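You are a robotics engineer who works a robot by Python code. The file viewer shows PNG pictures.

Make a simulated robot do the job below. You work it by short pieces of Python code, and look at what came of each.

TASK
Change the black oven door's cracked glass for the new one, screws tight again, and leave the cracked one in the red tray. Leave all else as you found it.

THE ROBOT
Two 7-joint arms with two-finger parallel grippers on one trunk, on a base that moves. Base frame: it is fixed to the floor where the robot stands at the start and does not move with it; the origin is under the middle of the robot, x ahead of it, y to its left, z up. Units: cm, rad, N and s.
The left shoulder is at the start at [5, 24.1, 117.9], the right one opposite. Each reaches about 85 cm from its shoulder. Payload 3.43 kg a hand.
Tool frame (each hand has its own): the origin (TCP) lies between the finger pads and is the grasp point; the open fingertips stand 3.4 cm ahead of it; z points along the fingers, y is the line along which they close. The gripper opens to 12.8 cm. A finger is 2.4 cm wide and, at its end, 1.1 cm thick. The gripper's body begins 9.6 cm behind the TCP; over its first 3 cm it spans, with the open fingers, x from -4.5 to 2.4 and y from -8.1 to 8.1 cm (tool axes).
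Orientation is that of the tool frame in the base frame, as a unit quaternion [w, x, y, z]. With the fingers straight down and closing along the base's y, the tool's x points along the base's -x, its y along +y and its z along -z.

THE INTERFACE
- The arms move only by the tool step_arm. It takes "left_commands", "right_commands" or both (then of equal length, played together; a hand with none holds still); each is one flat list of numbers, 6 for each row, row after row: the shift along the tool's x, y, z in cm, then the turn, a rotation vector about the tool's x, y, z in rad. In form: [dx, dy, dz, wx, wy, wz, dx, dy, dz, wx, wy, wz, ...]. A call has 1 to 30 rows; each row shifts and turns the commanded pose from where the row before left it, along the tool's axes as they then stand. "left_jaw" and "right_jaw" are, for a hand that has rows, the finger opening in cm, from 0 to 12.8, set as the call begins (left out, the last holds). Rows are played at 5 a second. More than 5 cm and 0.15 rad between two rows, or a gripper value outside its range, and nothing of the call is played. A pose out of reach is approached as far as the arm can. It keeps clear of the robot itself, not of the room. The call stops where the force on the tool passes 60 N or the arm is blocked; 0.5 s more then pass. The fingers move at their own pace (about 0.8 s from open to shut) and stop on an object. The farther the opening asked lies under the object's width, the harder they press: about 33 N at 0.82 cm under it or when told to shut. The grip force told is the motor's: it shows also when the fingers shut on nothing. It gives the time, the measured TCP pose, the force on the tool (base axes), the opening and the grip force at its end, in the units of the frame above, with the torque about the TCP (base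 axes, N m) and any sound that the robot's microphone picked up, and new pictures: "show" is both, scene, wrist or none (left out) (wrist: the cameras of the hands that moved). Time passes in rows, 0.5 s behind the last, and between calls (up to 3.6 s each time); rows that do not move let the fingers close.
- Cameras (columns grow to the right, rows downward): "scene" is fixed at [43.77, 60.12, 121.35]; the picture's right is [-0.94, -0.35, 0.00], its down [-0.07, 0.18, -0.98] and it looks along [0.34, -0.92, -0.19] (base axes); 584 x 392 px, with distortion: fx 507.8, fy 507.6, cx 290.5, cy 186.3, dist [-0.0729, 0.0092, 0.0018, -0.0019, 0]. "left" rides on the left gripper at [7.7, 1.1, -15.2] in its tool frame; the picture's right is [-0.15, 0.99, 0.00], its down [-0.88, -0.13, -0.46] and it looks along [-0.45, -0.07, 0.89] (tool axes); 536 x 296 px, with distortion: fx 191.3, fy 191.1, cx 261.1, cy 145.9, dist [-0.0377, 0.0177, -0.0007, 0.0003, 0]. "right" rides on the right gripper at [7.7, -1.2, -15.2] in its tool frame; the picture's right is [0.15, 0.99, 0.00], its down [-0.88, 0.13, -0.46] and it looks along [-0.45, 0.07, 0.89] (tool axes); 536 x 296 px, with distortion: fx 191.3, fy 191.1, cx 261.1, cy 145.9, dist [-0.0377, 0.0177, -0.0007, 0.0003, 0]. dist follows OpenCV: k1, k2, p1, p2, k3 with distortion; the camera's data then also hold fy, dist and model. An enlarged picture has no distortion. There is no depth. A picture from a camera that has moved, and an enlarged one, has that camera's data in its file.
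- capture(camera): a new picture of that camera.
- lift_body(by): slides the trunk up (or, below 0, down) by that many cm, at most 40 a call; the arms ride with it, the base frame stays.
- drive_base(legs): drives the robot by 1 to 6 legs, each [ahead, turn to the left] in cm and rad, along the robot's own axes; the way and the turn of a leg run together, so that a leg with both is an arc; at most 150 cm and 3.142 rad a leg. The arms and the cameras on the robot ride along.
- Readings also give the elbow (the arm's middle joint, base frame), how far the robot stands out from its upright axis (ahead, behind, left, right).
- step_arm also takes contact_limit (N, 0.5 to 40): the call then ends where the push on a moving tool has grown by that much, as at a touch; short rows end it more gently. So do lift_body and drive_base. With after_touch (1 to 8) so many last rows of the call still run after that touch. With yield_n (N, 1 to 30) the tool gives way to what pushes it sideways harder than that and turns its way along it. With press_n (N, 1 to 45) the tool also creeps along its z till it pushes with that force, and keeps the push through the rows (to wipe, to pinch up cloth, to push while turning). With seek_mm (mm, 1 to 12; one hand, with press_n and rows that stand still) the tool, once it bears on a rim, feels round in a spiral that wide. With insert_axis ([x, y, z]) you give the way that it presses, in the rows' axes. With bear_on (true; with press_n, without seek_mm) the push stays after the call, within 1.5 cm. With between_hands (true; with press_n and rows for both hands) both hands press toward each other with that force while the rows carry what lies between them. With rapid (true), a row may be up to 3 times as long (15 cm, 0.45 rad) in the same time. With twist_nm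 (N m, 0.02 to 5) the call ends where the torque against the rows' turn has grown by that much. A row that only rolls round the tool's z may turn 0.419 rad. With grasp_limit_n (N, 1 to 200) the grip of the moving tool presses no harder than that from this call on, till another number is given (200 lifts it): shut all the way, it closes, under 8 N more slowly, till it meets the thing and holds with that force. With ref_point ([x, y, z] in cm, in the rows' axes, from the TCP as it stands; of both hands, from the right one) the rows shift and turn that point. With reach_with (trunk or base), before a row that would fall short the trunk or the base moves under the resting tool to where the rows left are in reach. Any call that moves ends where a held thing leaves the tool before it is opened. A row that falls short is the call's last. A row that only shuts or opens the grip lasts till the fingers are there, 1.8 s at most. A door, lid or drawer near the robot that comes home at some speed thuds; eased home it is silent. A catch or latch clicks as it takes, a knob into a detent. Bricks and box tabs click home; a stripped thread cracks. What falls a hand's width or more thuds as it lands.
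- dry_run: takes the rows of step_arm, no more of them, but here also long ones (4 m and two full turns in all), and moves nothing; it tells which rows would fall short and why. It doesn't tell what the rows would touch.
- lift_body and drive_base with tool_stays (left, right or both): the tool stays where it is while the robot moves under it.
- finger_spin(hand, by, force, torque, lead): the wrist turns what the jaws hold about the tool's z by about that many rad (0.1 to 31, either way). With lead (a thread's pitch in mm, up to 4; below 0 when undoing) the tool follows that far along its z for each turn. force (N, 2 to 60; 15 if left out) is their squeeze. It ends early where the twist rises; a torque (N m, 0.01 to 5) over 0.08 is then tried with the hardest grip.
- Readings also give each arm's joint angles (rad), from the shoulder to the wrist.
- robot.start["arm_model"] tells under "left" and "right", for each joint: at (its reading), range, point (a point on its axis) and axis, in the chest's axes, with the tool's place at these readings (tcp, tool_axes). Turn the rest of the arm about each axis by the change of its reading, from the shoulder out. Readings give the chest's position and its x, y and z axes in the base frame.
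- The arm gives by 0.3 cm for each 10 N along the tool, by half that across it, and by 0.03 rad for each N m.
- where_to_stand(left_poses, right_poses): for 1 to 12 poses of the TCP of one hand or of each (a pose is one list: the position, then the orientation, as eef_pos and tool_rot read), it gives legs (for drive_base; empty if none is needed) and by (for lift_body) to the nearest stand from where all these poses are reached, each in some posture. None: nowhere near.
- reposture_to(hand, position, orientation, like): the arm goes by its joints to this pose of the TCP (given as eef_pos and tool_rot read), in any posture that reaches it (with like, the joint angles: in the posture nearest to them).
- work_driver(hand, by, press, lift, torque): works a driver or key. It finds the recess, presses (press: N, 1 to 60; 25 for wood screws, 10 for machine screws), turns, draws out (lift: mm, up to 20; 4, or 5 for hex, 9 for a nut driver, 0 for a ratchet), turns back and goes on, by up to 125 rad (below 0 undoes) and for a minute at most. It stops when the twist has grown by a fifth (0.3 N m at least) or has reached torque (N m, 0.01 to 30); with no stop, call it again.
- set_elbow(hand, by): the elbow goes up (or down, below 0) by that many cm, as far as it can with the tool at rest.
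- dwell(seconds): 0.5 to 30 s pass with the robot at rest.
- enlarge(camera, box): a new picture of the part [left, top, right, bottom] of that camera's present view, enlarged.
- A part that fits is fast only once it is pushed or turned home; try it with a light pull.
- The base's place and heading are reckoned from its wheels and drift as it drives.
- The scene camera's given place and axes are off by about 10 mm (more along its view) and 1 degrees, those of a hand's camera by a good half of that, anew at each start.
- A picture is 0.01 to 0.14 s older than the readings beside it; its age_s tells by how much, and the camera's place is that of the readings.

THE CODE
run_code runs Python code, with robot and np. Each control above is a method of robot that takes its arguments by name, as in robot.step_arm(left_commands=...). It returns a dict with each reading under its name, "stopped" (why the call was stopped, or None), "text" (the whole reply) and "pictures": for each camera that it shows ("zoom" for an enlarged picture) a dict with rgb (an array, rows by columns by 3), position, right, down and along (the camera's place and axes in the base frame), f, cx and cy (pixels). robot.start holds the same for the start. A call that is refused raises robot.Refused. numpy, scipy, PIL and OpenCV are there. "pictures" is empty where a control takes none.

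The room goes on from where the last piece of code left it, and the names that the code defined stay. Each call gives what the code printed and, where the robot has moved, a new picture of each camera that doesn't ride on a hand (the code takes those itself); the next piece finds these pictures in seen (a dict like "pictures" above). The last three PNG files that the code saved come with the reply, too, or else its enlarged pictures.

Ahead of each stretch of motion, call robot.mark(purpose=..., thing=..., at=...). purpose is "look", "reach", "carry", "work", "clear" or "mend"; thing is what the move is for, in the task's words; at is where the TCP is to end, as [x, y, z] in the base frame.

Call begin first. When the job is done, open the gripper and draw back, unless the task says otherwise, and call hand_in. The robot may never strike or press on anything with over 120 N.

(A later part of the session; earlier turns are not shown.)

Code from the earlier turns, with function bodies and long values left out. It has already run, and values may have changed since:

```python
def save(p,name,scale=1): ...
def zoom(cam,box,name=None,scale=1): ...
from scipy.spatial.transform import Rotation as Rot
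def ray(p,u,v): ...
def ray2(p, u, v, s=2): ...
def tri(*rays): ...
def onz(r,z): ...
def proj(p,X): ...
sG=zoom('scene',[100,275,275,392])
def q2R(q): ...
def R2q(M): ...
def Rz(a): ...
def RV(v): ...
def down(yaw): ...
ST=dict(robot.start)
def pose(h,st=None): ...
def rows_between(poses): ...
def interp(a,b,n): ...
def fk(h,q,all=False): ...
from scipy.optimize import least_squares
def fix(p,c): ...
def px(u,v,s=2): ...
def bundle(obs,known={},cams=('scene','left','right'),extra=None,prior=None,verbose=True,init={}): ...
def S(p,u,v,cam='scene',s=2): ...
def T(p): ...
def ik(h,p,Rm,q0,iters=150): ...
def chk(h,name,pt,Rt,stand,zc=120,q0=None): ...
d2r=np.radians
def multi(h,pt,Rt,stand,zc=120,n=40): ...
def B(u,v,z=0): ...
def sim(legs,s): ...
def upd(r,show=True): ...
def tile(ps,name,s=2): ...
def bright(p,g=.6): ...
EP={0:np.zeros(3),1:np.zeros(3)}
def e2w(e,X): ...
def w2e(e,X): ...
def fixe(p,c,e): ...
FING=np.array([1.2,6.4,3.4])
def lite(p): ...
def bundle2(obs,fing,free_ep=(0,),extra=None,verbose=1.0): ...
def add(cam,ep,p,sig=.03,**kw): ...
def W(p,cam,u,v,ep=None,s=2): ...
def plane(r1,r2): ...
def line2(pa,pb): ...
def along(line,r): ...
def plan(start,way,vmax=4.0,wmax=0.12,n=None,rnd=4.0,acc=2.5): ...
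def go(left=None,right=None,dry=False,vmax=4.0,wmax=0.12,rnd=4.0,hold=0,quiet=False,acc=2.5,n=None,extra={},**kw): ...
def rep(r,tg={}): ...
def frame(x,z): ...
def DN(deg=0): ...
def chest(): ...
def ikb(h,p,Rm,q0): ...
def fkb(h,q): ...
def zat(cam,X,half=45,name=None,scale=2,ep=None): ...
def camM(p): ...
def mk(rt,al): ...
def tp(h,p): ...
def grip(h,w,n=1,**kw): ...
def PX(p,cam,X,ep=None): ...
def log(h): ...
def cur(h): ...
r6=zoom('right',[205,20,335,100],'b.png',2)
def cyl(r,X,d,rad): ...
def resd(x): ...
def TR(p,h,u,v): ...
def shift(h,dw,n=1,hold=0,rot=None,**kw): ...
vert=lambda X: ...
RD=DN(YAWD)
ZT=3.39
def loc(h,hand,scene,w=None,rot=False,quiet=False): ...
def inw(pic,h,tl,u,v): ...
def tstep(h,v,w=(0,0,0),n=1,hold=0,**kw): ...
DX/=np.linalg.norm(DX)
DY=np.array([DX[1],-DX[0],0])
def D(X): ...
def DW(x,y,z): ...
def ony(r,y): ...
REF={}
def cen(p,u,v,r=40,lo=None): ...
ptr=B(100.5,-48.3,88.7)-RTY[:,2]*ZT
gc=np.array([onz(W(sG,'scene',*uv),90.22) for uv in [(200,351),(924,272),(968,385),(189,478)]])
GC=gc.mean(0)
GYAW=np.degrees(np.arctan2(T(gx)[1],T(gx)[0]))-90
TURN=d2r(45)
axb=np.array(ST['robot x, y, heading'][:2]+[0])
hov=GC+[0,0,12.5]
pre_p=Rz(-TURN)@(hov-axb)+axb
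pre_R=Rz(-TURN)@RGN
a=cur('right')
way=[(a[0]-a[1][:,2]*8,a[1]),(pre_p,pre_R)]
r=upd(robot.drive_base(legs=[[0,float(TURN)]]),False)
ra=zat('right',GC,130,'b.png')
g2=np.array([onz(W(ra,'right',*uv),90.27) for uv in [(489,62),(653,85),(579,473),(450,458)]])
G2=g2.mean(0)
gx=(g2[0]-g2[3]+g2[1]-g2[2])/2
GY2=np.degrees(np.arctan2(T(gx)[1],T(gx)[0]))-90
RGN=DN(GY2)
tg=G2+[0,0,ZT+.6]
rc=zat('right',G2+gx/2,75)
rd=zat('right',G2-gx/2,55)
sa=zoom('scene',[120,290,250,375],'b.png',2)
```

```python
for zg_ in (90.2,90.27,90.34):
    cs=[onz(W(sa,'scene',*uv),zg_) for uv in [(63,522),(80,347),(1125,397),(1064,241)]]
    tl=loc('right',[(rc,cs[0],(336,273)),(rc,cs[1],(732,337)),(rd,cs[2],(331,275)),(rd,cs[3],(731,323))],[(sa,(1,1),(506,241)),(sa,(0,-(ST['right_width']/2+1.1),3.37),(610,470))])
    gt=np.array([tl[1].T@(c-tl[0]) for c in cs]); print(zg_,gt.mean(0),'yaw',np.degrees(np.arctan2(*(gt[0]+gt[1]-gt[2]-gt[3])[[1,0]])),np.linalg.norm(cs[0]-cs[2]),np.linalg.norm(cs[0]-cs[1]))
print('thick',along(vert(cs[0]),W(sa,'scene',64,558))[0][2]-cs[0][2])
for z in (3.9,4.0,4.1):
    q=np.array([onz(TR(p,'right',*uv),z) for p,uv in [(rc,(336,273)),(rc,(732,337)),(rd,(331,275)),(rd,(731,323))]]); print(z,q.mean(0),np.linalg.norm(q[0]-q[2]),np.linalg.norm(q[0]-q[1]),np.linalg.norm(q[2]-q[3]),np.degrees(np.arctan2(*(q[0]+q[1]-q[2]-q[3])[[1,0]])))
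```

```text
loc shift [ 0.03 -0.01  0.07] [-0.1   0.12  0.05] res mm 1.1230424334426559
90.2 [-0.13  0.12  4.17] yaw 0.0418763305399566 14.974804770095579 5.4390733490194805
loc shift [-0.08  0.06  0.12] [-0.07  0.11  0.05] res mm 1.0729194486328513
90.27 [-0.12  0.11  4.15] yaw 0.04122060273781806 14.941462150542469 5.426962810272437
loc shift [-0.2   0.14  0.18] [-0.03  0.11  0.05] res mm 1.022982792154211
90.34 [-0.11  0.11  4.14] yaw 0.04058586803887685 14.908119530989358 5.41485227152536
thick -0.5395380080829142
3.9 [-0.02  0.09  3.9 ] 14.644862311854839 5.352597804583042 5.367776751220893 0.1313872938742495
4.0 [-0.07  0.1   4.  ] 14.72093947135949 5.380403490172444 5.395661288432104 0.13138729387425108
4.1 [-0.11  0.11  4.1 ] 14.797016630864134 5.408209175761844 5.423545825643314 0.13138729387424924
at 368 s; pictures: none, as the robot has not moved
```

```python
tstep('right',[-.08,.07,1.16],n=2)
grip('right',0,grasp_limit_n=16)
rc=zat('right',G2+gx/2,75); rd=zat('right',G2-gx/2,55); tile([rc,rd],'a.png')
sa=zoom('scene',[120,290,250,375],'b.png',2)
```

```text
t 368.3 stopped: None | chest [ 34.84 -10.89 117.94]
left T[ 38.21  44.32 117.64] w 3.14 grip 32.7 F[-0.63  0.   -1.3 ] M[ 0.   -0.01  0.01] q[ 2.36  1.08 -1.85  1.63  1.97 -1.96 -0.99]
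right T[73.77 29.53 93.19] w 6.78 grip 0.0 F[-0.6   0.54  0.2 ] M[-0.04  0.02  0.  ] q[ 1.5  -0.05 -1.48  0.85 -1.69  1.6   0.73]
  > right joints allow a turn about the tool's z of: [2.269, -3.665]
t 369.5 stopped: None | chest [ 34.84 -10.89 117.94]
left T[ 38.21  44.32 117.65] w 3.14 grip 32.5 F[ 0.31 -1.27 -0.3 ] M[-0.02  0.03  0.  ] q[ 2.36  1.08 -1.85  1.63  1.97 -1.96 -0.99]
right T[73.87 29.54 93.01] w 5.44 grip 16.1 F[0.32 0.63 0.5 ] M[-0.04 -0.05  0.  ] q[ 1.5  -0.05 -1.48  0.85 -1.69  1.6   0.73]
  > right joints allow a turn about the tool's z of: [2.269, -3.665]
at 370 s; pictures: scene, a.png, b.png
```

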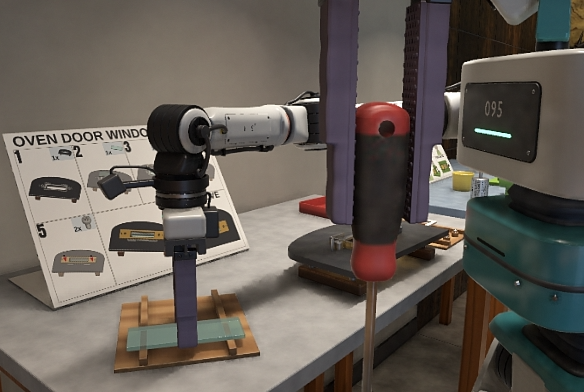

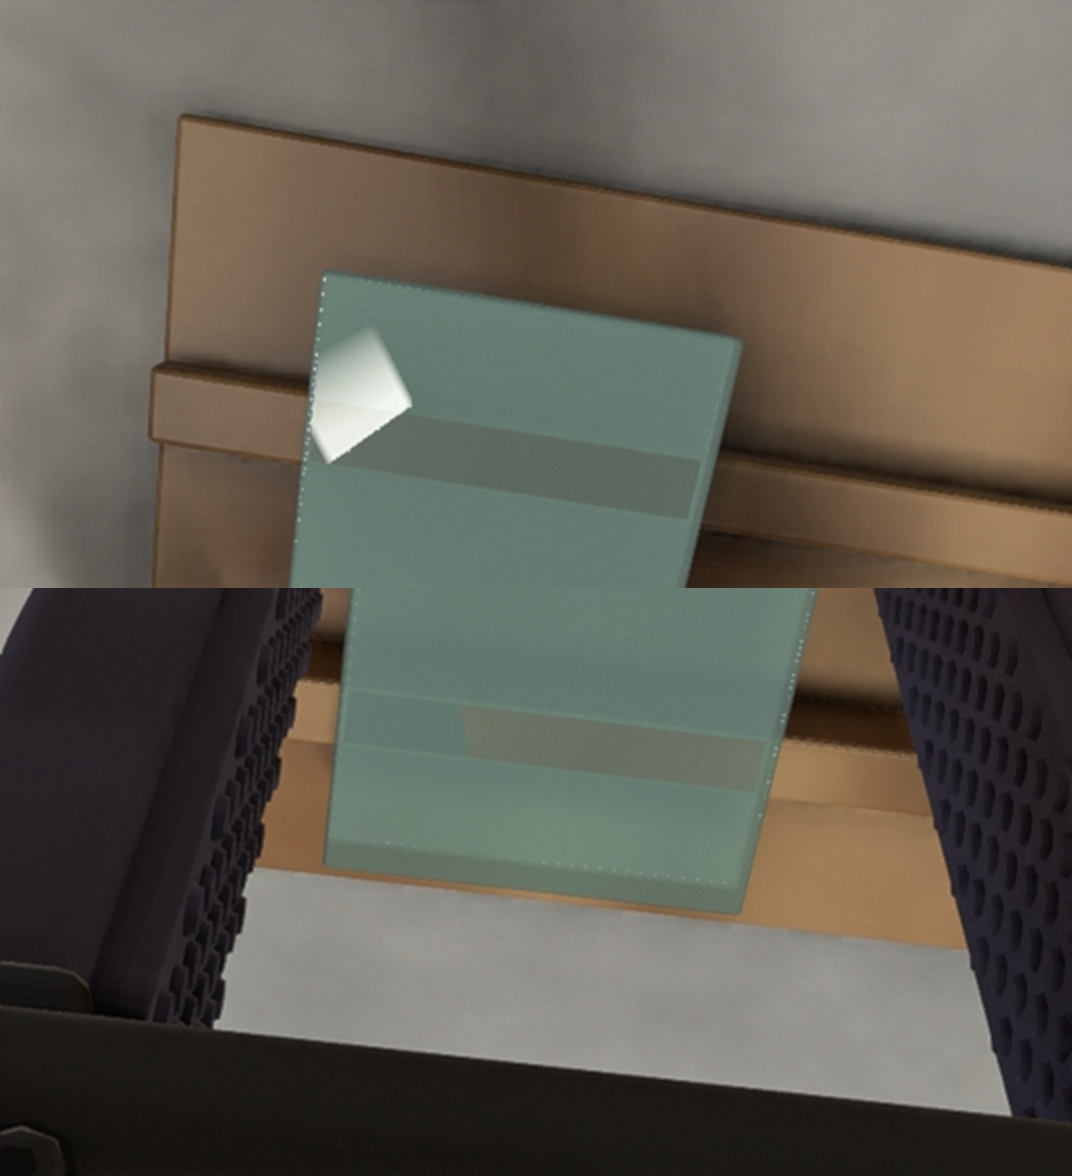

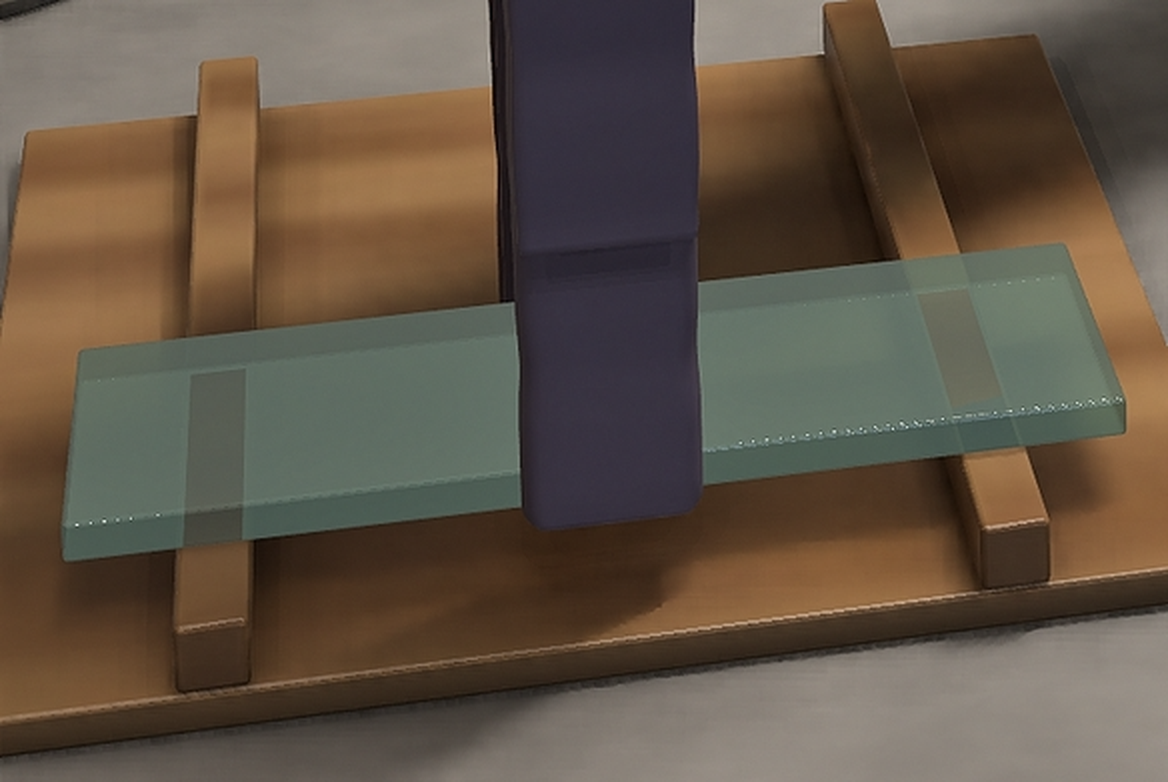

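```python
GPX=[(rc,(322,271)),(rc,(742,342)),(rd,(324,278)),(rd,(741,326))]
for z in (2.9,3.0,3.1):
    q=np.array([onz(TR(p,'right',*uv),z) for p,uv in GPX]); print(z,q.mean(0),np.linalg.norm(q[0]-q[2]),np.linalg.norm(q[0]-q[1]),np.linalg.norm(q[2]-q[3]),np.degrees(np.arctan2(*(q[0]+q[1]-q[2]-q[3])[[1,0]])))
axb=np.array(ST['robot x, y, heading'][:2]+[0]); BACK=-0.319-ST['robot x, y, heading'][2]
hov=DW(0,0,103); pre_p=Rz(-BACK)@(hov-axb)+axb; pre_R=Rz(-BACK)@RD; print(T(pre_p))
a=cur('right'); way=[(a[0]+[0,0,7],a[1]),(pre_p,pre_R)]
go(right=way,dry=True)
robot.mark(purpose='carry',thing='new glass',at=[float(x) for x in DW(0,0,97.68)])
go(right=way,rnd=3.5)
r=upd(robot.drive_base(legs=[[0,float(BACK)]]),False); rep(r); print(r['robot x, y, heading'])
CUR=3; EP[3]=np.zeros(3)
ra=zat('right',DW(1,0,95),130,'a.png'); sa=zoom('scene',[310,185,420,259],'b.png',2)
```

```text
2.9 [ 0.01 -0.    2.9 ] 14.797500348214973 5.379011095559325 5.403365025242371 -0.01349499916699403
3.0 [-0.03  0.    3.  ] 14.878582488718301 5.408485109626283 5.43297248541184 -0.013494999166993274
3.1 [-0.08  0.01  3.1 ] 14.959664629221631 5.4379591236932425 5.46257994558131 -0.013494999166995083
[ 62.72  13.15 103.  ]
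15 rows: every row is in reach
t 373.0 stopped: None | chest [ 34.71 -10.94 118.26]
left T[ 38.21  44.32 117.64] w 3.14 grip 32.4 F[-0.88  0.45 -1.1 ] M[0.01 0.03 0.01] q[ 2.35  1.09 -1.85  1.64  1.97 -1.96 -0.99]
right T[ 62.66  13.16 102.98] w 5.44 grip 16.5 F[ 0.06  0.13 -1.4 ] M[0.02 0.02 0.03] q[ 1.68  0.32 -1.41  1.87 -1.41  1.72  0.06] err [-0.06  0.01 -0.02] [ 0.06  0.22 -0.06] deg
  > right joints allow a turn about the tool's z of: [2.967, -2.967]
t 375.6 stopped: None | chest [ 34.73 -10.96 118.26]
left T[ 75.87  26.12 117.54] w 3.14 grip 32.8 F[ 0.13 -0.06 -1.9 ] M[ 0.   -0.01  0.03] q[ 2.35  1.09 -1.85  1.64  1.96 -1.96 -0.99]
right T[ 71.54 -13.26 103.2 ] w 5.44 grip 15.6 F[ 0.79  0.15 -0.9 ] M[ 0.04  0.05 -0.03] q[ 1.68  0.32 -1.41  1.87 -1.41  1.72  0.06]
[29.95, -21.53, -0.315]
at 376 s; pictures: scene, a.png, b.png
```

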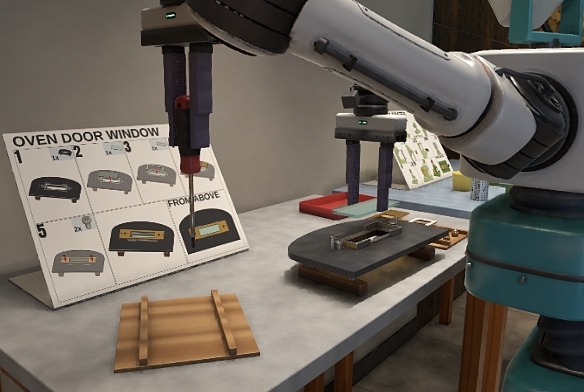

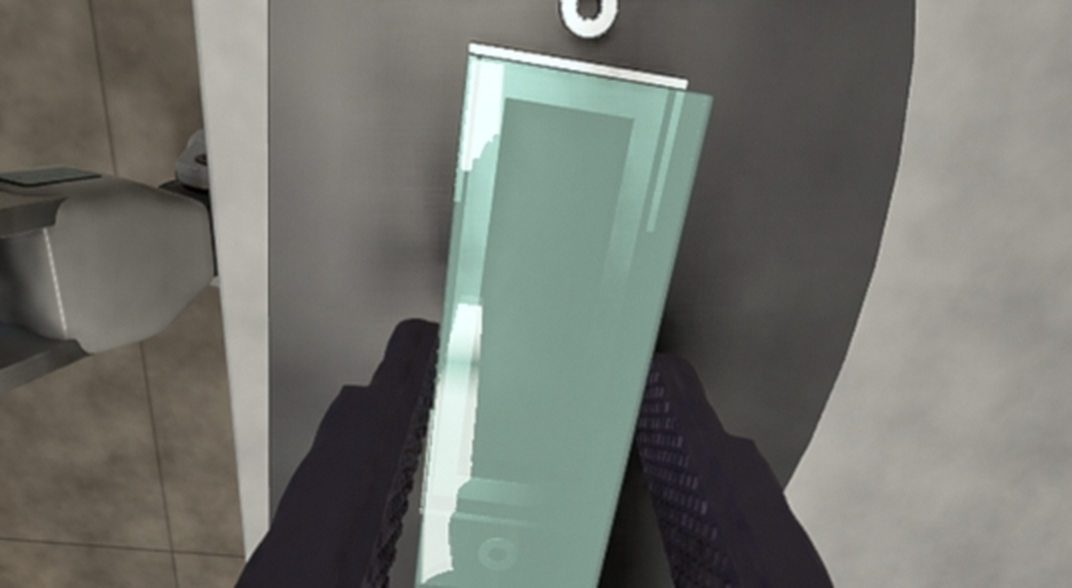

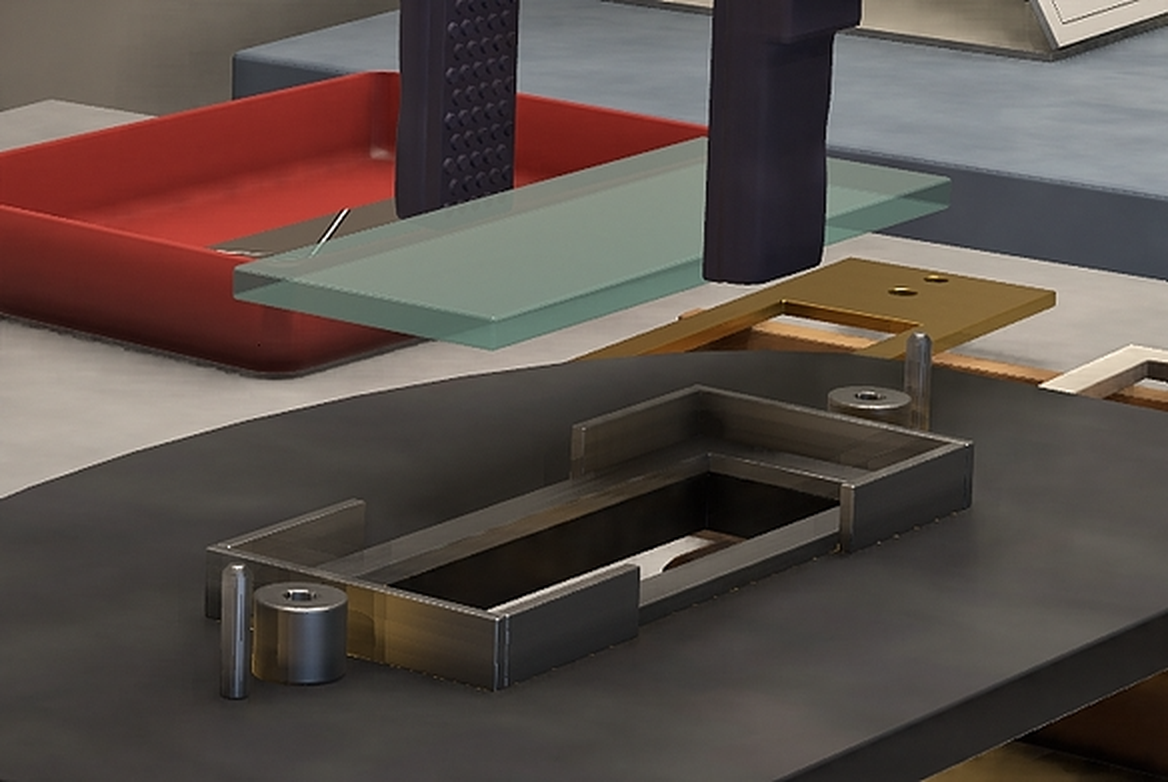

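```python
def loc(h,hand,scene,w=None,quiet=False,sp=.15,sr=(.002,.002,.002)):
    p0,R0=cur(h); e=EP[CUR]; p0=e2w(e,p0); R0=Rz(e[2])@R0; w=ST[h+'_width'] if w is None else w
    def tpnt(s): return np.array([s[0]*FING[0],s[1]*(w/2+FING[1]-6.4),FING[2]]) if len(s)==2 else np.array(s)
    def res(x):
        p=p0+x[:3]; Rm=RV(x[3:])@R0; r=[]
        for pic,X,uv in hand:
            o_,d_=TR(pic,h,*uv); v=Rm.T@(X-p)-o_; r+=list(np.cross(v,d_)/.02)
        for pic,s,uv in scene:
            o_,d_=W(pic,'scene',*uv); r+=list(np.cross(p+Rm@tpnt(s)-o_,d_)/.03)
        return np.r_[r,x[:3]/sp,x[3:]/np.array(sr)]
    s=least_squares(res,np.zeros(6)); 
    if not quiet: print('loc shift',T(s.x[:3]),np.degrees(T(s.x[3:])),'res mm',np.abs(s.fun[:-6]).max()*.25)
    return p0+s.x[:3],RV(s.x[3:])@R0
def dang(tl): 
    w=np.degrees(Rot.from_matrix(tl[1]@RD.T).as_rotvec()); return np.array([w@DX,w@DY,w[2]])
GT=np.array([[7.41,-2.715,3.03],[7.41,2.715,3.03],[-7.5,-2.715,3.03],[-7.5,2.715,3.03]])
tl=loc('right',[(ra,REF['wNL'],(470,44)),(ra,REF['wFL'],(688,80)),(ra,REF['bossR'],(497,553))],[(sa,(1,-1),(702,278)),(sa,GT[0],(495,318)),(sa,GT[1],(234,267)),(sa,GT[2],(949,178))],sp=.5,sr=(.002,.002,.01)); print(D(tl[0]),dang(tl))
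def goto(h,tl,p,Rm,n=1,k=1.,hold=1,**kw):
    v=tl[1].T@(p-tl[0]); w=Rot.from_matrix(tl[1].T@Rm).as_rotvec(); v[:2]*=k; return tstep(h,v,w*k,n=n,hold=hold,**kw)
goto('right',tl,DW(.03,0,99.0),RD,n=3)
def views():
    global rc,rd,sa
    rc=zat('right',DW(7.5,0,95.3),70); rd=zat('right',DW(-7,0,95.3),50); sa=zoom('scene',[320,205,408,264]); tile([rc,rd],'a.png'); save(sa,'b.png',2)
views()
```

```text
loc shift [-0.01  0.07  0.01] [-0.09 -0.03  0.2 ] res mm 0.399559054783645
[  0.27   0.06 103.21] [ 0.01 -0.08  0.41]
t 376.6 stopped: None | chest [ 34.72 -10.95 118.27]
left T[ 75.88  26.12 117.54] w 3.14 grip 32.4 F[ 0.59 -0.86 -1.1 ] M[ 0.   -0.01 -0.02] q[ 2.35  1.09 -1.85  1.64  1.96 -1.96 -0.99]
right T[ 71.36 -13.53  99.01] w 5.44 grip 16.0 F[-0.41  0.29 -1.9 ] M[-0.   -0.03  0.01] q[ 1.61  0.33 -1.47  1.91 -1.5   1.67  0.07]
  > right joints allow a turn about the tool's z of: [2.967, -2.967]
at 377 s; pictures: scene, a.png, b.png
```

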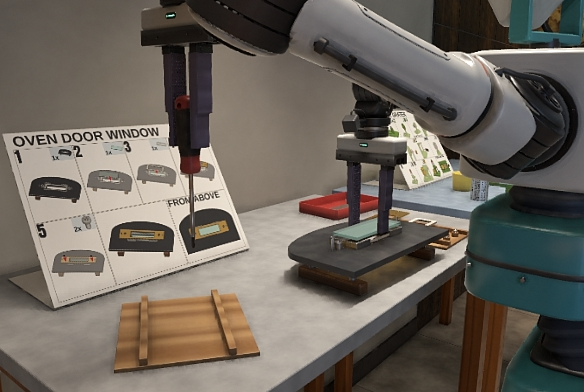

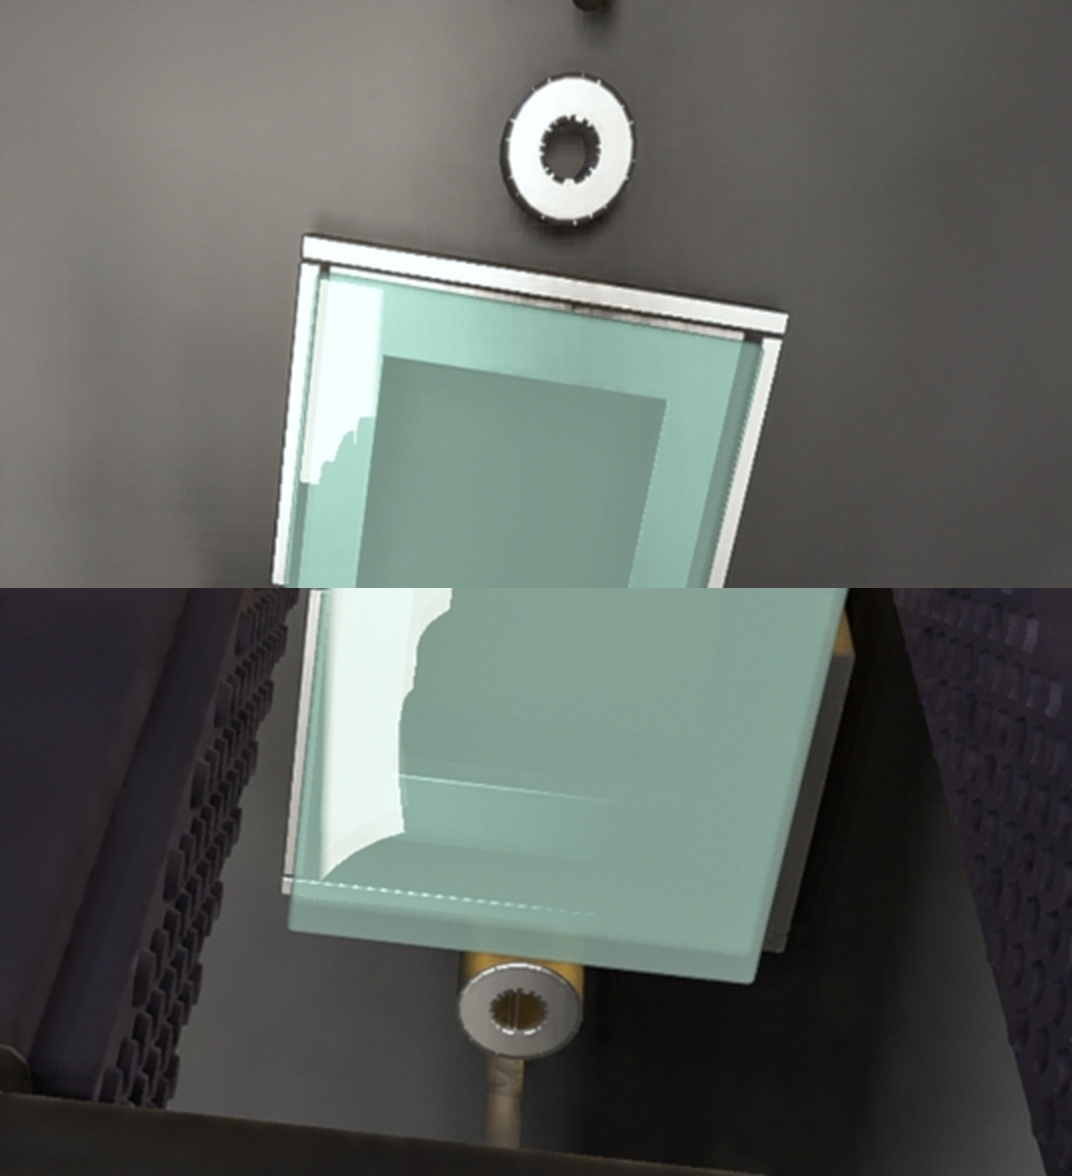

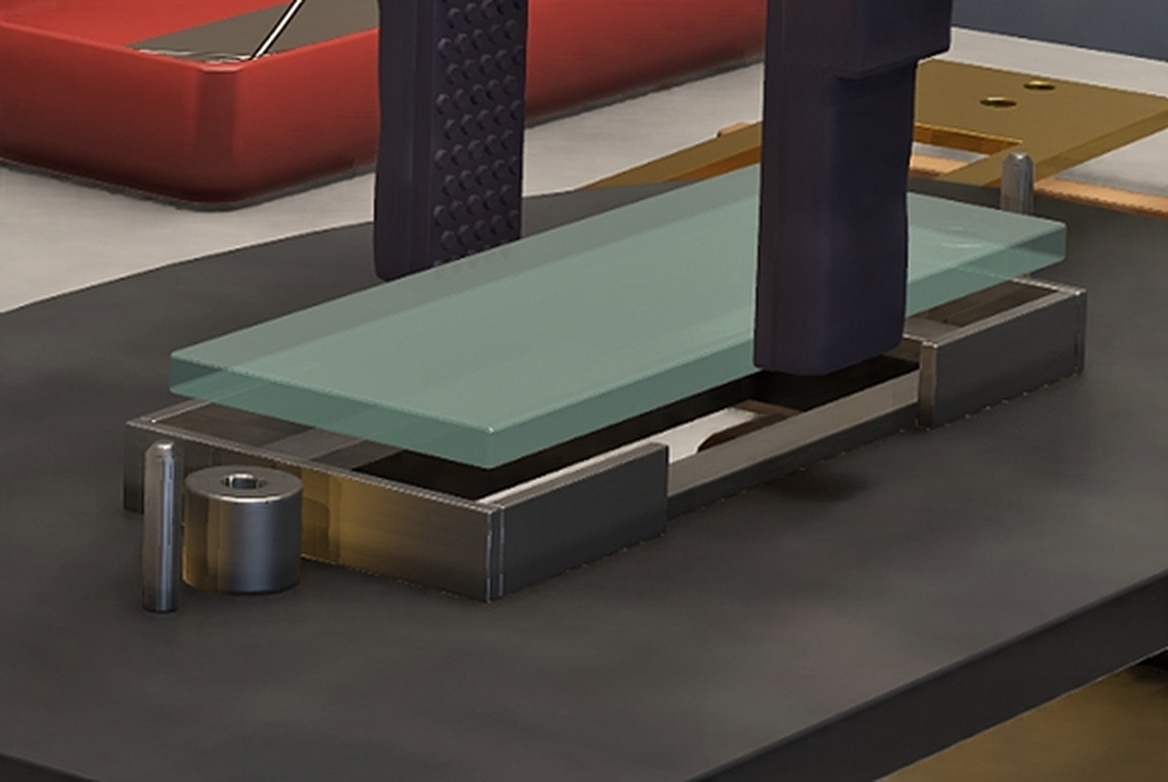

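```python
def pocket(pix,scene,quiet=False):
    hand=[(rc,REF['wNL'],pix[0]),(rc,REF['wFL'],pix[1]),(rc,REF['bossL'],pix[2]),(rd,REF['wNR'],(pix[3][0],pix[3][1]-588)),(rd,REF['wFR'],(pix[4][0],pix[4][1]-588)),(rd,REF['bossR'],(pix[5][0],pix[5][1]-588))]
    tl=loc('right',[h for h in hand if h[2][0]>0],[(sa,s,uv) for s,uv in scene],sp=.3,sr=(.002,.002,.006)); print('tool',D(tl[0]),dang(tl)); return tl
tl=pocket([(303,235),(789,314),(570,150),(281,893),(783,952),(518,1011)],[((1,-1),(753,366)),(GT[0],(492,428)),(GT[1],(171,354)),(GT[2],(1066,224))])
for g in GT: print(D(tl[0]+tl[1]@g))
for p,uv,sv in [(rc,(314,270),(492,428)),(rc,(763,344),(171,354)),(rd,(288,342),(1066,224))]: print('tri',D(tri(inw(p,'right',tl,*uv),W(sa,'scene',*sv))[0]))
print([onz(TR(p,'right',*uv),3.03) for p,uv in [(rc,(314,270)),(rc,(763,344)),(rd,(288,342)),(rd,(753,396))]])
```

```text
loc shift [-0.03  0.09  0.01] [0.03 0.05 0.16] res mm 0.36239197129877
tool [ 0.03 -0.11 99.09] [ 0.16 -0.09 -0.19]
[ 7.44 -2.81 96.06]
[ 7.42  2.62 96.04]
[-7.47 -2.86 96.08]
[-7.49  2.57 96.06]
tri [ 7.46 -2.82 96.09]
tri [ 7.45  2.61 96.04]
tri [-7.47 -2.87 96.11]
[array([ 7.43, -2.73,  3.03]), array([7.43, 2.7 , 3.03]), array([-7.52, -2.72,  3.03]), array([-7.51,  2.73,  3.03])]
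at 377 s; pictures: none, as the robot has not moved
```

```python
goto('right',tl,DW(.02,0,98.76),RD,n=1,k=.9)
views()
```

```text
t 377.5 stopped: None | chest [ 34.71 -10.95 118.26]
left T[ 75.88  26.1  117.54] w 3.14 grip 32.4 F[-0.1  -0.35 -1.1 ] M[-0.01 -0.03  0.04] q[ 2.35  1.09 -1.85  1.64  1.96 -1.96 -0.99]
right T[ 71.63 -13.6   98.62] w 5.44 grip 16.0 F[ 0.34 -1.36 -1.  ] M[0.   0.   0.01] q[ 1.6   0.34 -1.48  1.91 -1.51  1.66  0.06]
  > right joints allow a turn about the tool's z of: [2.967, -2.967]
at 377 s; pictures: scene, a.png, b.png
```

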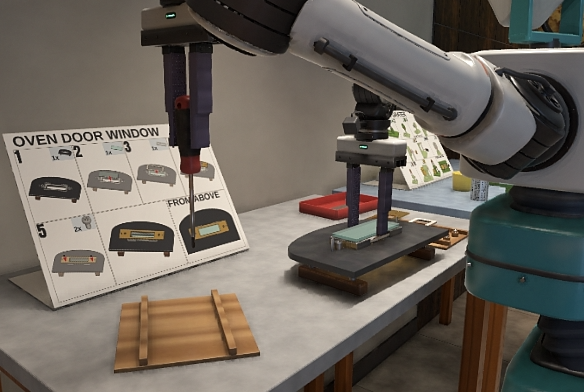

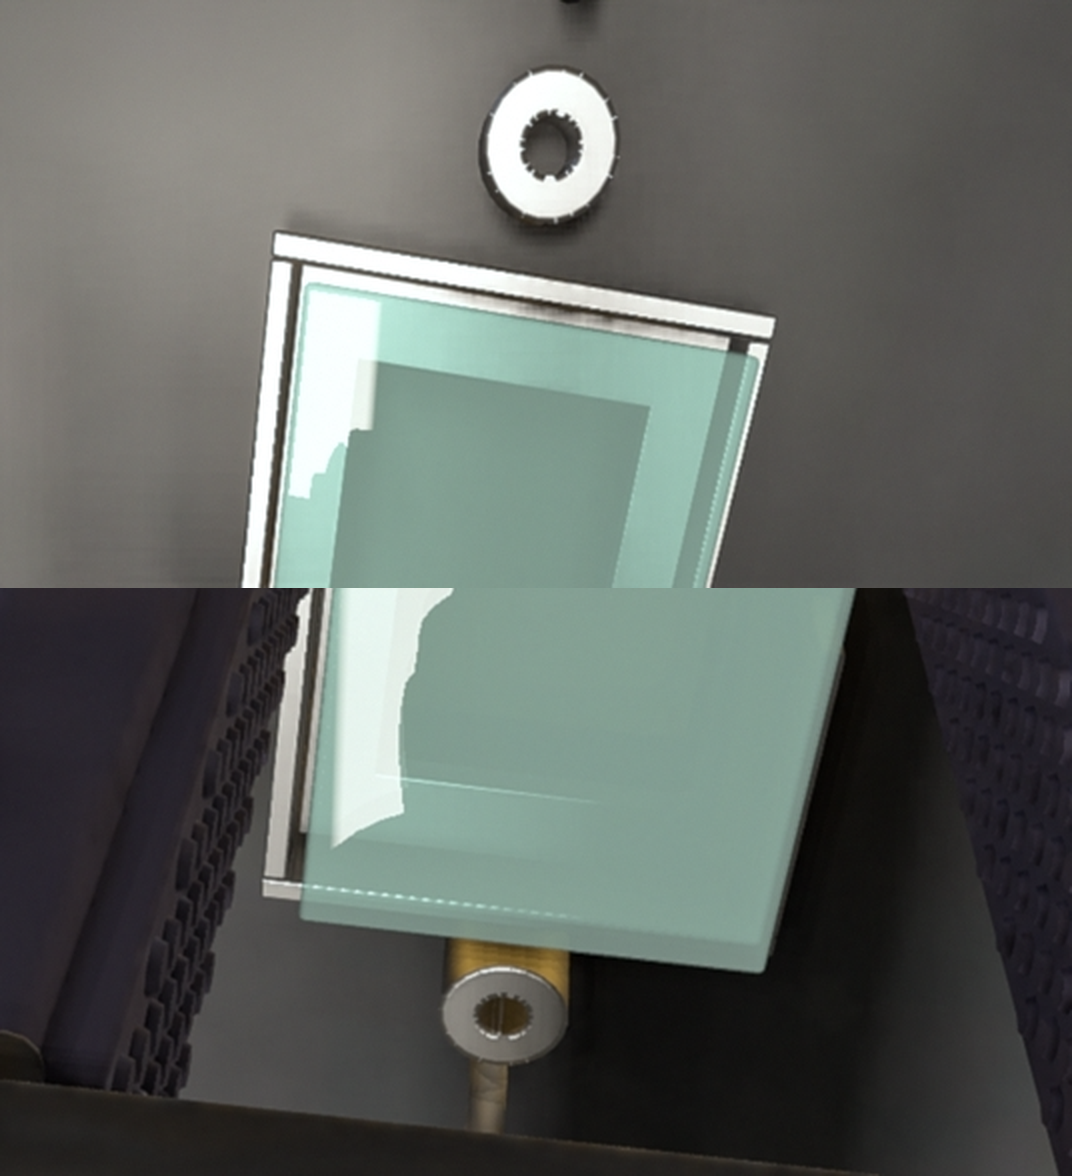

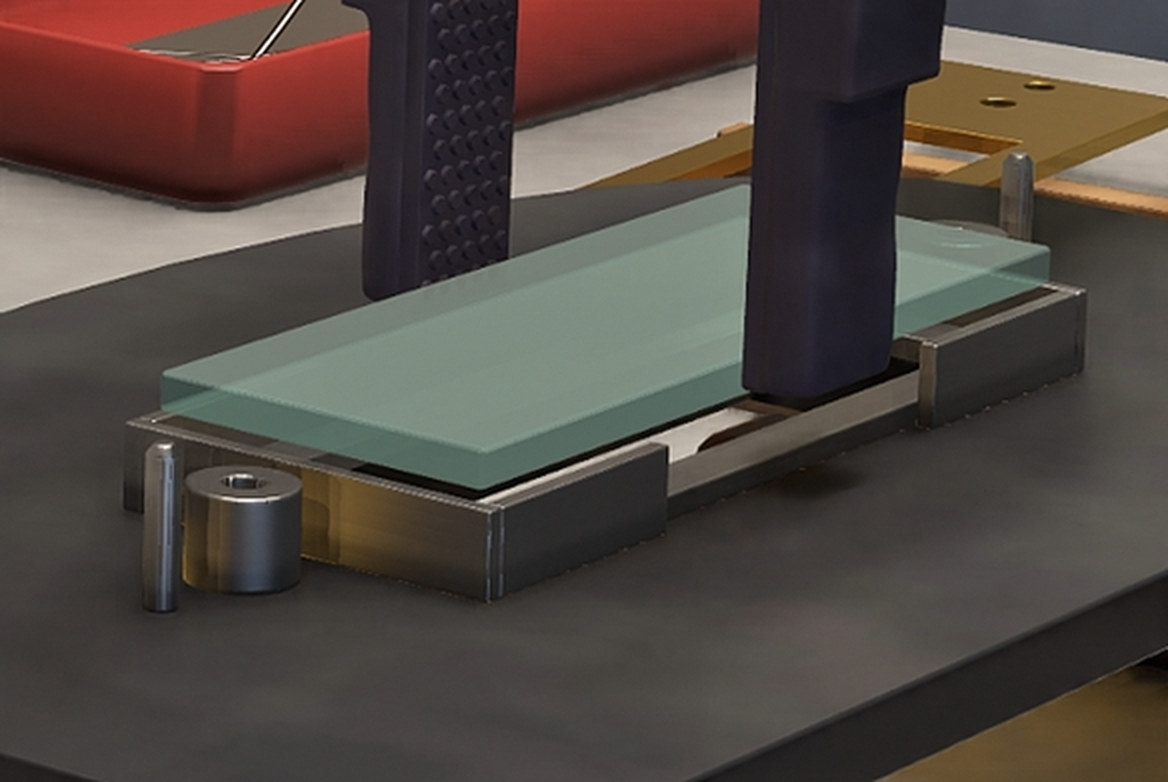

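```python
GT=np.array([[7.43,-2.72,3.03],[7.43,2.71,3.03],[-7.51,-2.72,3.03],[-7.51,2.72,3.03]])
tl=pocket([(273,231),(776,319),(551,146),(262,896),(-1,0),(502,1015)],[((1,-1),(742,388)),(GT[0],(483,452)),(GT[1],(161,374)),(GT[2],(1050,245))])
for g in GT: print(D(tl[0]+tl[1]@g))
goto('right',tl,DW(.015,0,98.72),RD,n=1,k=.8)
views()
```

```text
loc shift [0.06 0.09 0.05] [-0.1   0.02  0.21] res mm 0.5147381890072171
tool [-0.08  0.13 98.7 ] [-0.17  0.15  0.25]
[ 7.34 -2.61 95.68]
[ 7.37  2.82 95.7 ]
[-7.6  -2.54 95.65]
[-7.57  2.9  95.66]
t 378.0 stopped: None | chest [ 34.72 -10.94 118.26]
left T[ 75.88  26.13 117.53] w 3.14 grip 32.5 F[ 0.67  1.16 -0.5 ] M[0.01 0.01 0.02] q[ 2.35  1.09 -1.85  1.64  1.96 -1.96 -0.99]
right T[ 71.44 -13.53  98.61] w 5.44 grip 16.1 F[ 0.58  0.82 -1.4 ] M[ 0.04 -0.01  0.04] q[ 1.6   0.33 -1.48  1.91 -1.51  1.66  0.07]
  > right joints allow a turn about the tool's z of: [2.967, -2.967]
at 378 s; pictures: scene, a.png, b.png
```

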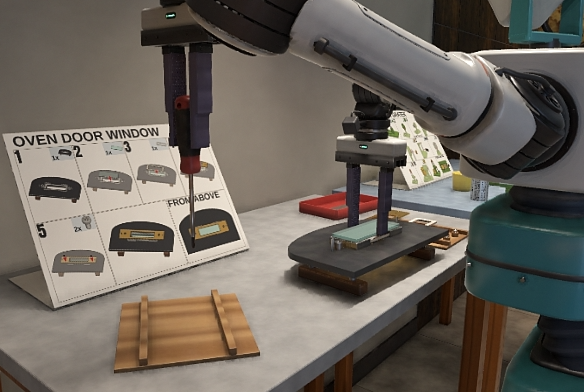

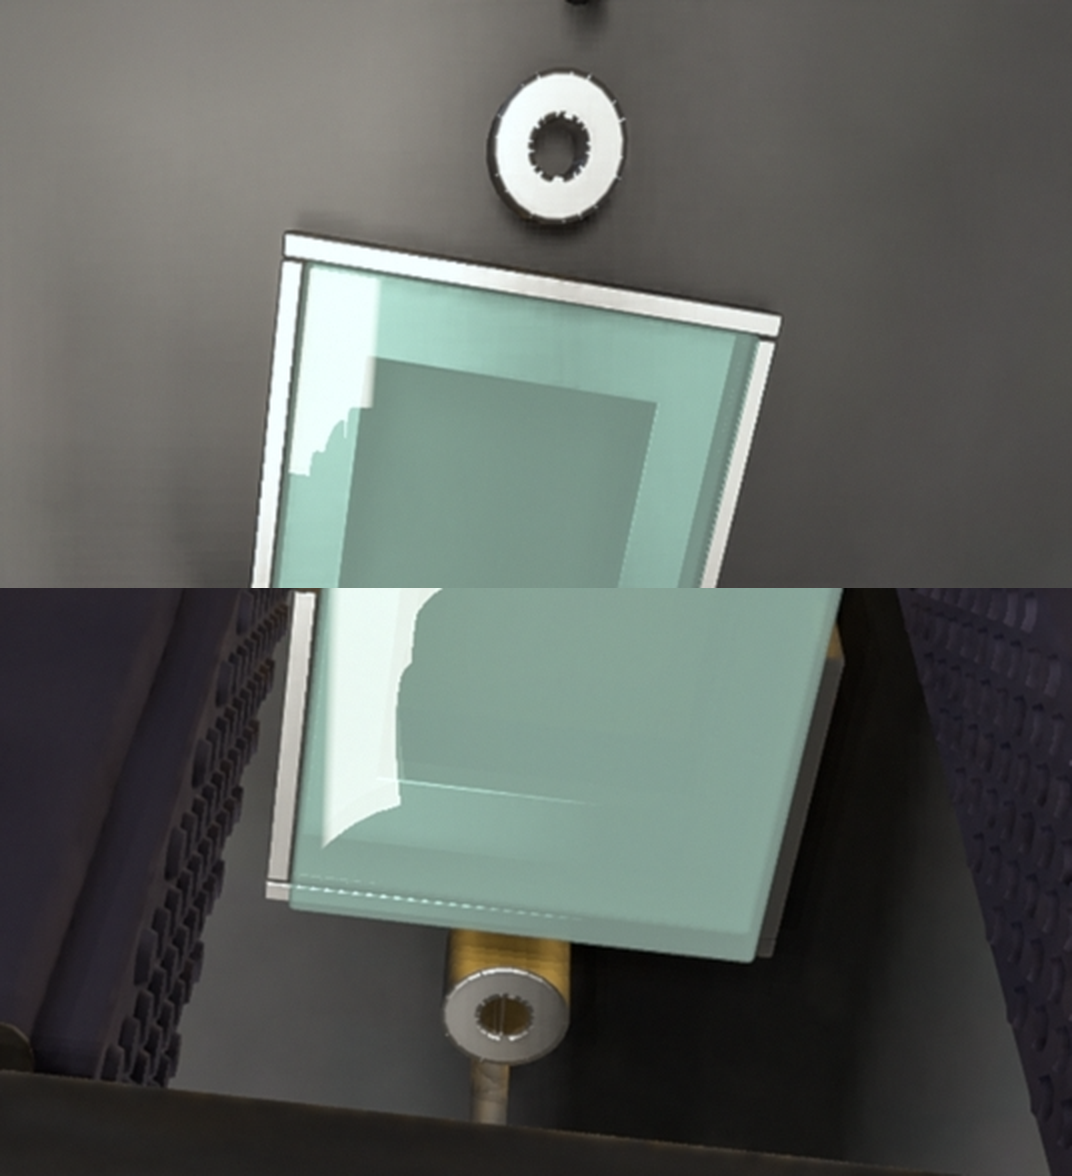

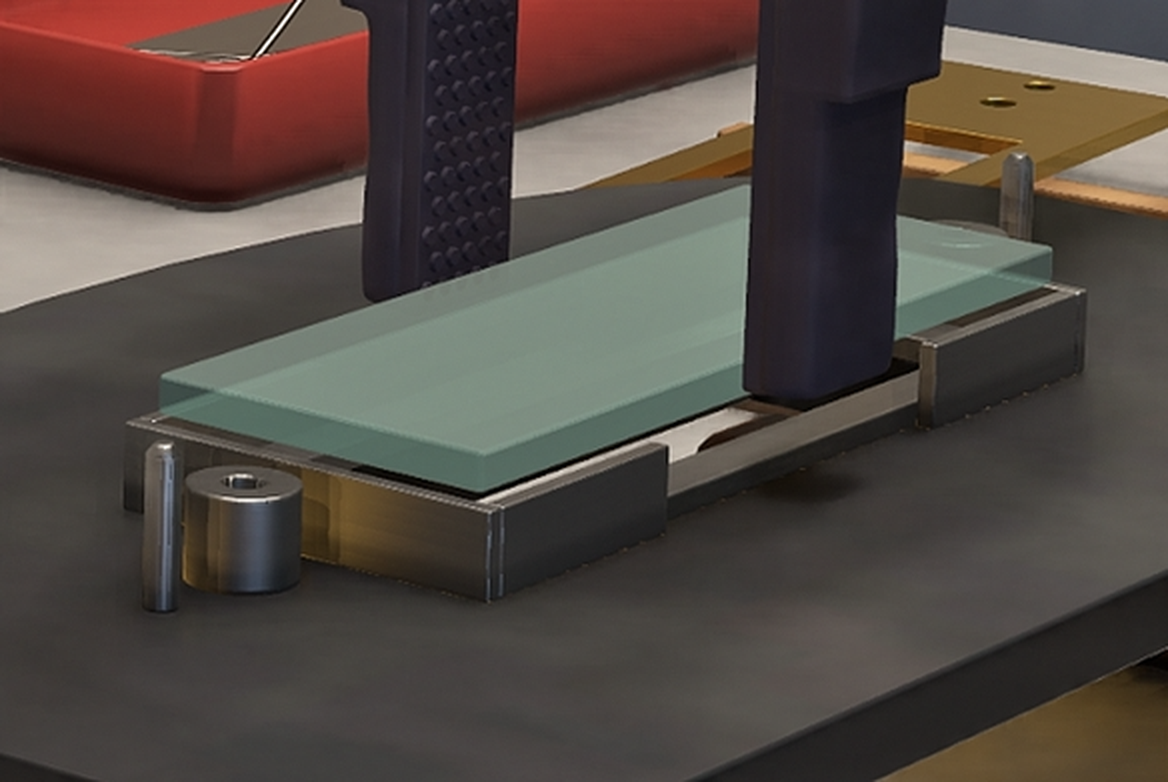

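```python
tl=pocket([(284,231),(782,316),(559,147),(266,898),(772,957),(504,1016)],[((1,-1),(743,389)),(GT[0],(483,454)),(GT[1],(160,376)),(GT[2],(1053,246))])
for g in GT: print(D(tl[0]+tl[1]@g))
v=tl[1].T@(DW(.015,0,tl[0][2])-tl[0])*.7; print(v)
r=upd(robot.step_arm(right_commands=[float(v[0]),float(v[1]),.05,0,0,0]+[0,0,.2,0,0,0]*6,contact_limit=4),False); rep(r)
views()
```

```text
loc shift [0.05 0.14 0.04] [-0.02  0.06  0.15] res mm 0.537374073175941
tool [ 0.13 -0.02 98.75] [-0.09  0.11  0.1 ]
[ 7.56 -2.75 95.73]
[ 7.57  2.68 95.74]
[-7.38 -2.73 95.7 ]
[-7.37  2.71 95.71]
[-0.08  0.02 -0.  ]
t 379.2 stopped: stopped in row 3 (right hand): the force on the tool changed by as much as was asked; the commanded pose now lies on the row's line, as far along as the tool got | chest [ 34.71 -10.94 118.26]
left T[ 75.87  26.12 117.53] w 3.14 grip 32.7 F[-0.45 -0.57 -0.8 ] M[-0.02  0.   -0.01] q[ 2.35  1.09 -1.85  1.64  1.96 -1.96 -0.99]
right T[ 71.35 -13.41  98.46] w 5.44 grip 15.9 F[-1.07  0.39  0.7 ] M[-0.04  0.07 -0.02] q[ 1.6   0.33 -1.48  1.91 -1.51  1.66  0.07]
  > right joints allow a turn about the tool's z of: [2.967, -2.967]
  > stopped in row 3 (right hand): the force on the tool changed by as much as was asked; the commanded pose now lies on the row's line, as far along as the tool got
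at 379 s; pictures: scene, a.png, b.png
```

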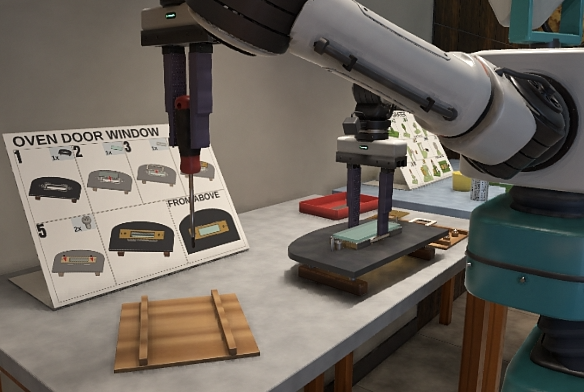

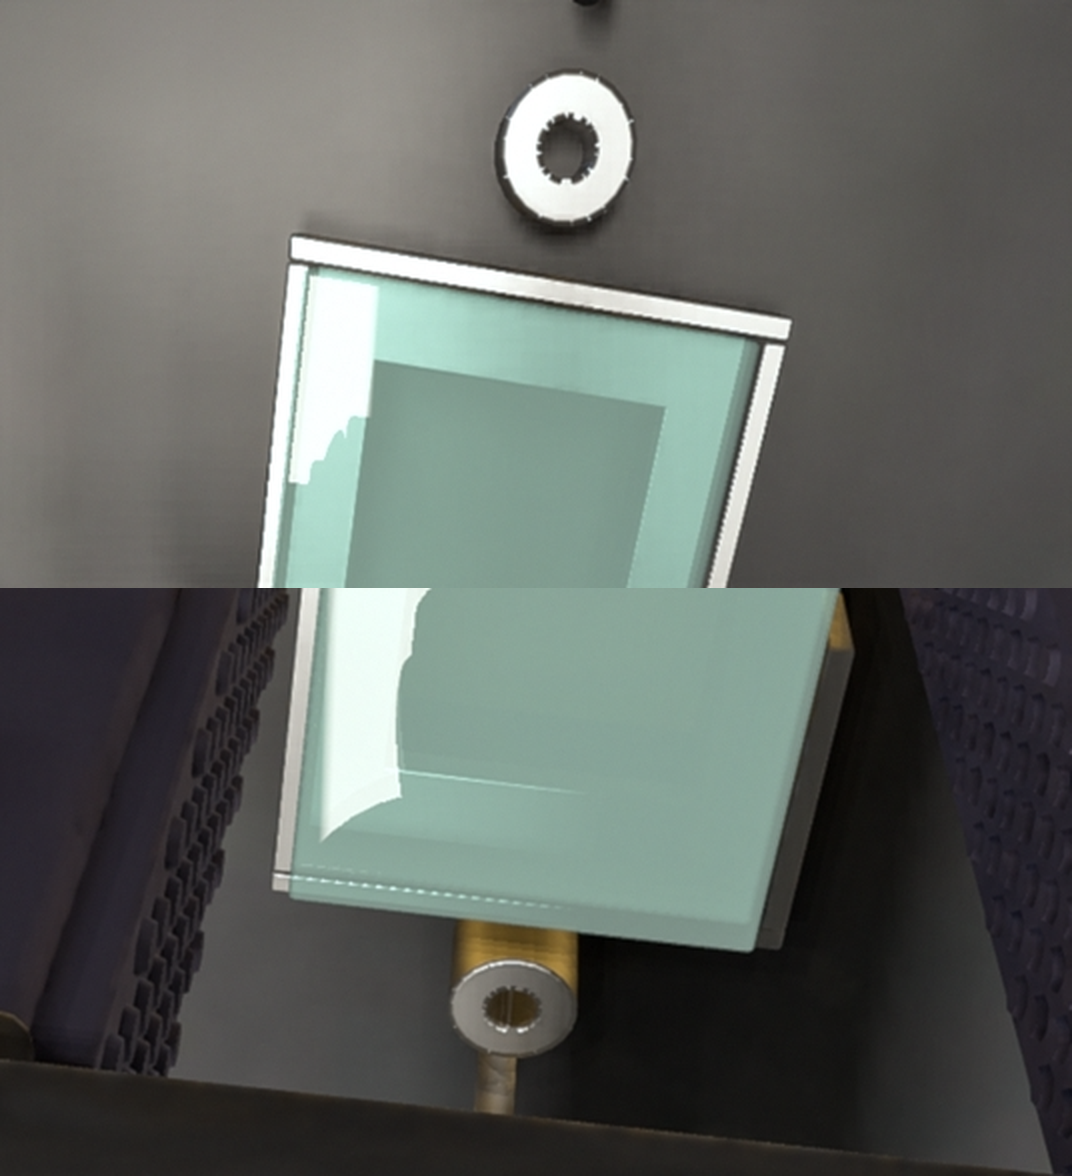

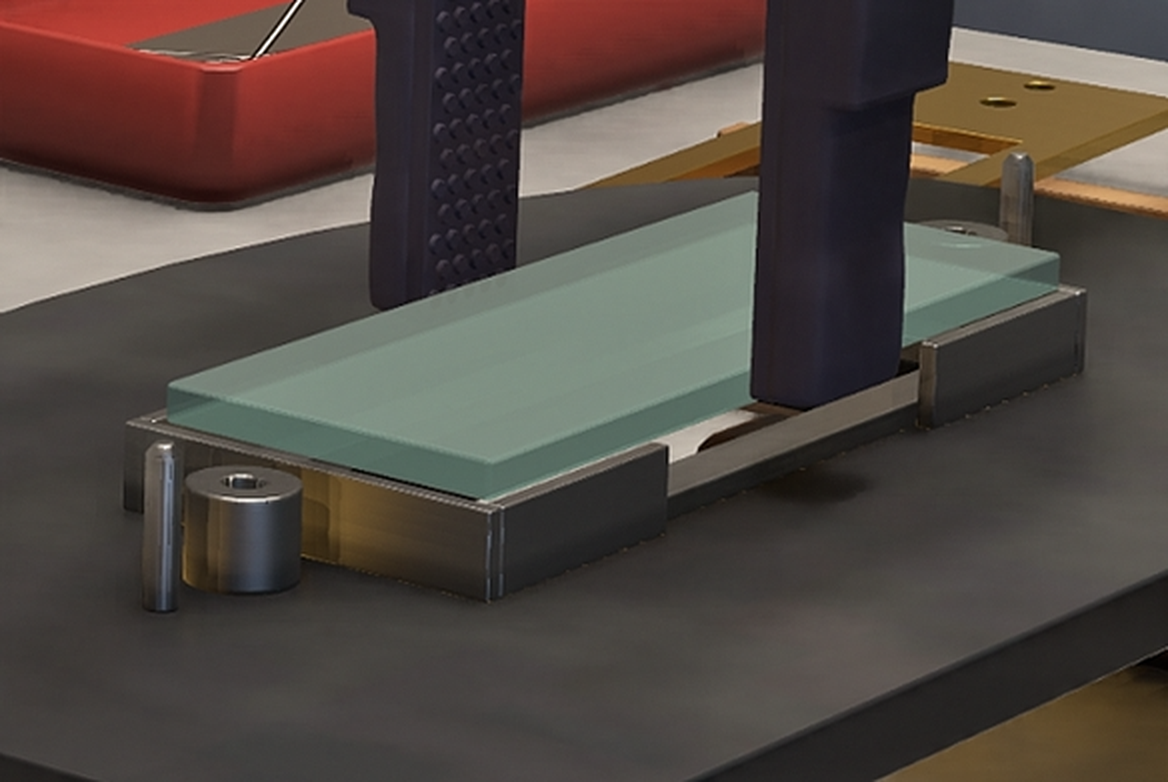

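```python
tl=pocket([(290,235),(792,319),(567,148),(273,890),(780,949),(512,1008)],[((1,-1),(750,396)),(GT[0],(492,463)),(GT[1],(168,384)),(GT[2],(1060,254))])
for g in GT: print(D(tl[0]+tl[1]@g))
v=tl[1].T@(DW(.015,0,tl[0][2])-tl[0]); print(v)
r=upd(robot.step_arm(right_commands=[float(v[0])/3,float(v[1])/3,0,0,0,0]*3+[0.]*6*8,press_n=2.5),False); rep(r)
views()
```

```text
loc shift [0.01 0.07 0.13] [-0.06  0.05  0.1 ] res mm 0.4449852538310317
tool [ 0.07 -0.11 98.64] [-0.09  0.1   0.07]
[ 7.5  -2.83 95.62]
[ 7.51  2.6  95.63]
[-7.44 -2.82 95.59]
[-7.43  2.62 95.6 ]
[-0.05  0.11  0.  ]
t 381.7 stopped: None | chest [ 34.71 -10.94 118.27]
left T[ 75.87  26.12 117.54] w 3.14 grip 32.9 F[-0.19 -0.06 -0.8 ] M[-0.02  0.03  0.05] q[ 2.35  1.09 -1.85  1.64  1.96 -1.96 -0.99]
right T[ 71.41 -13.5   97.66] w 5.44 grip 16.1 F[ 0.22 -0.35  0.  ] M[ 0.03 -0.01  0.02] q[ 1.59  0.34 -1.49  1.92 -1.53  1.64  0.07]
  > right joints allow a turn about the tool's z of: [2.967, -2.967]
at 382 s; pictures: scene, a.png, b.png
```

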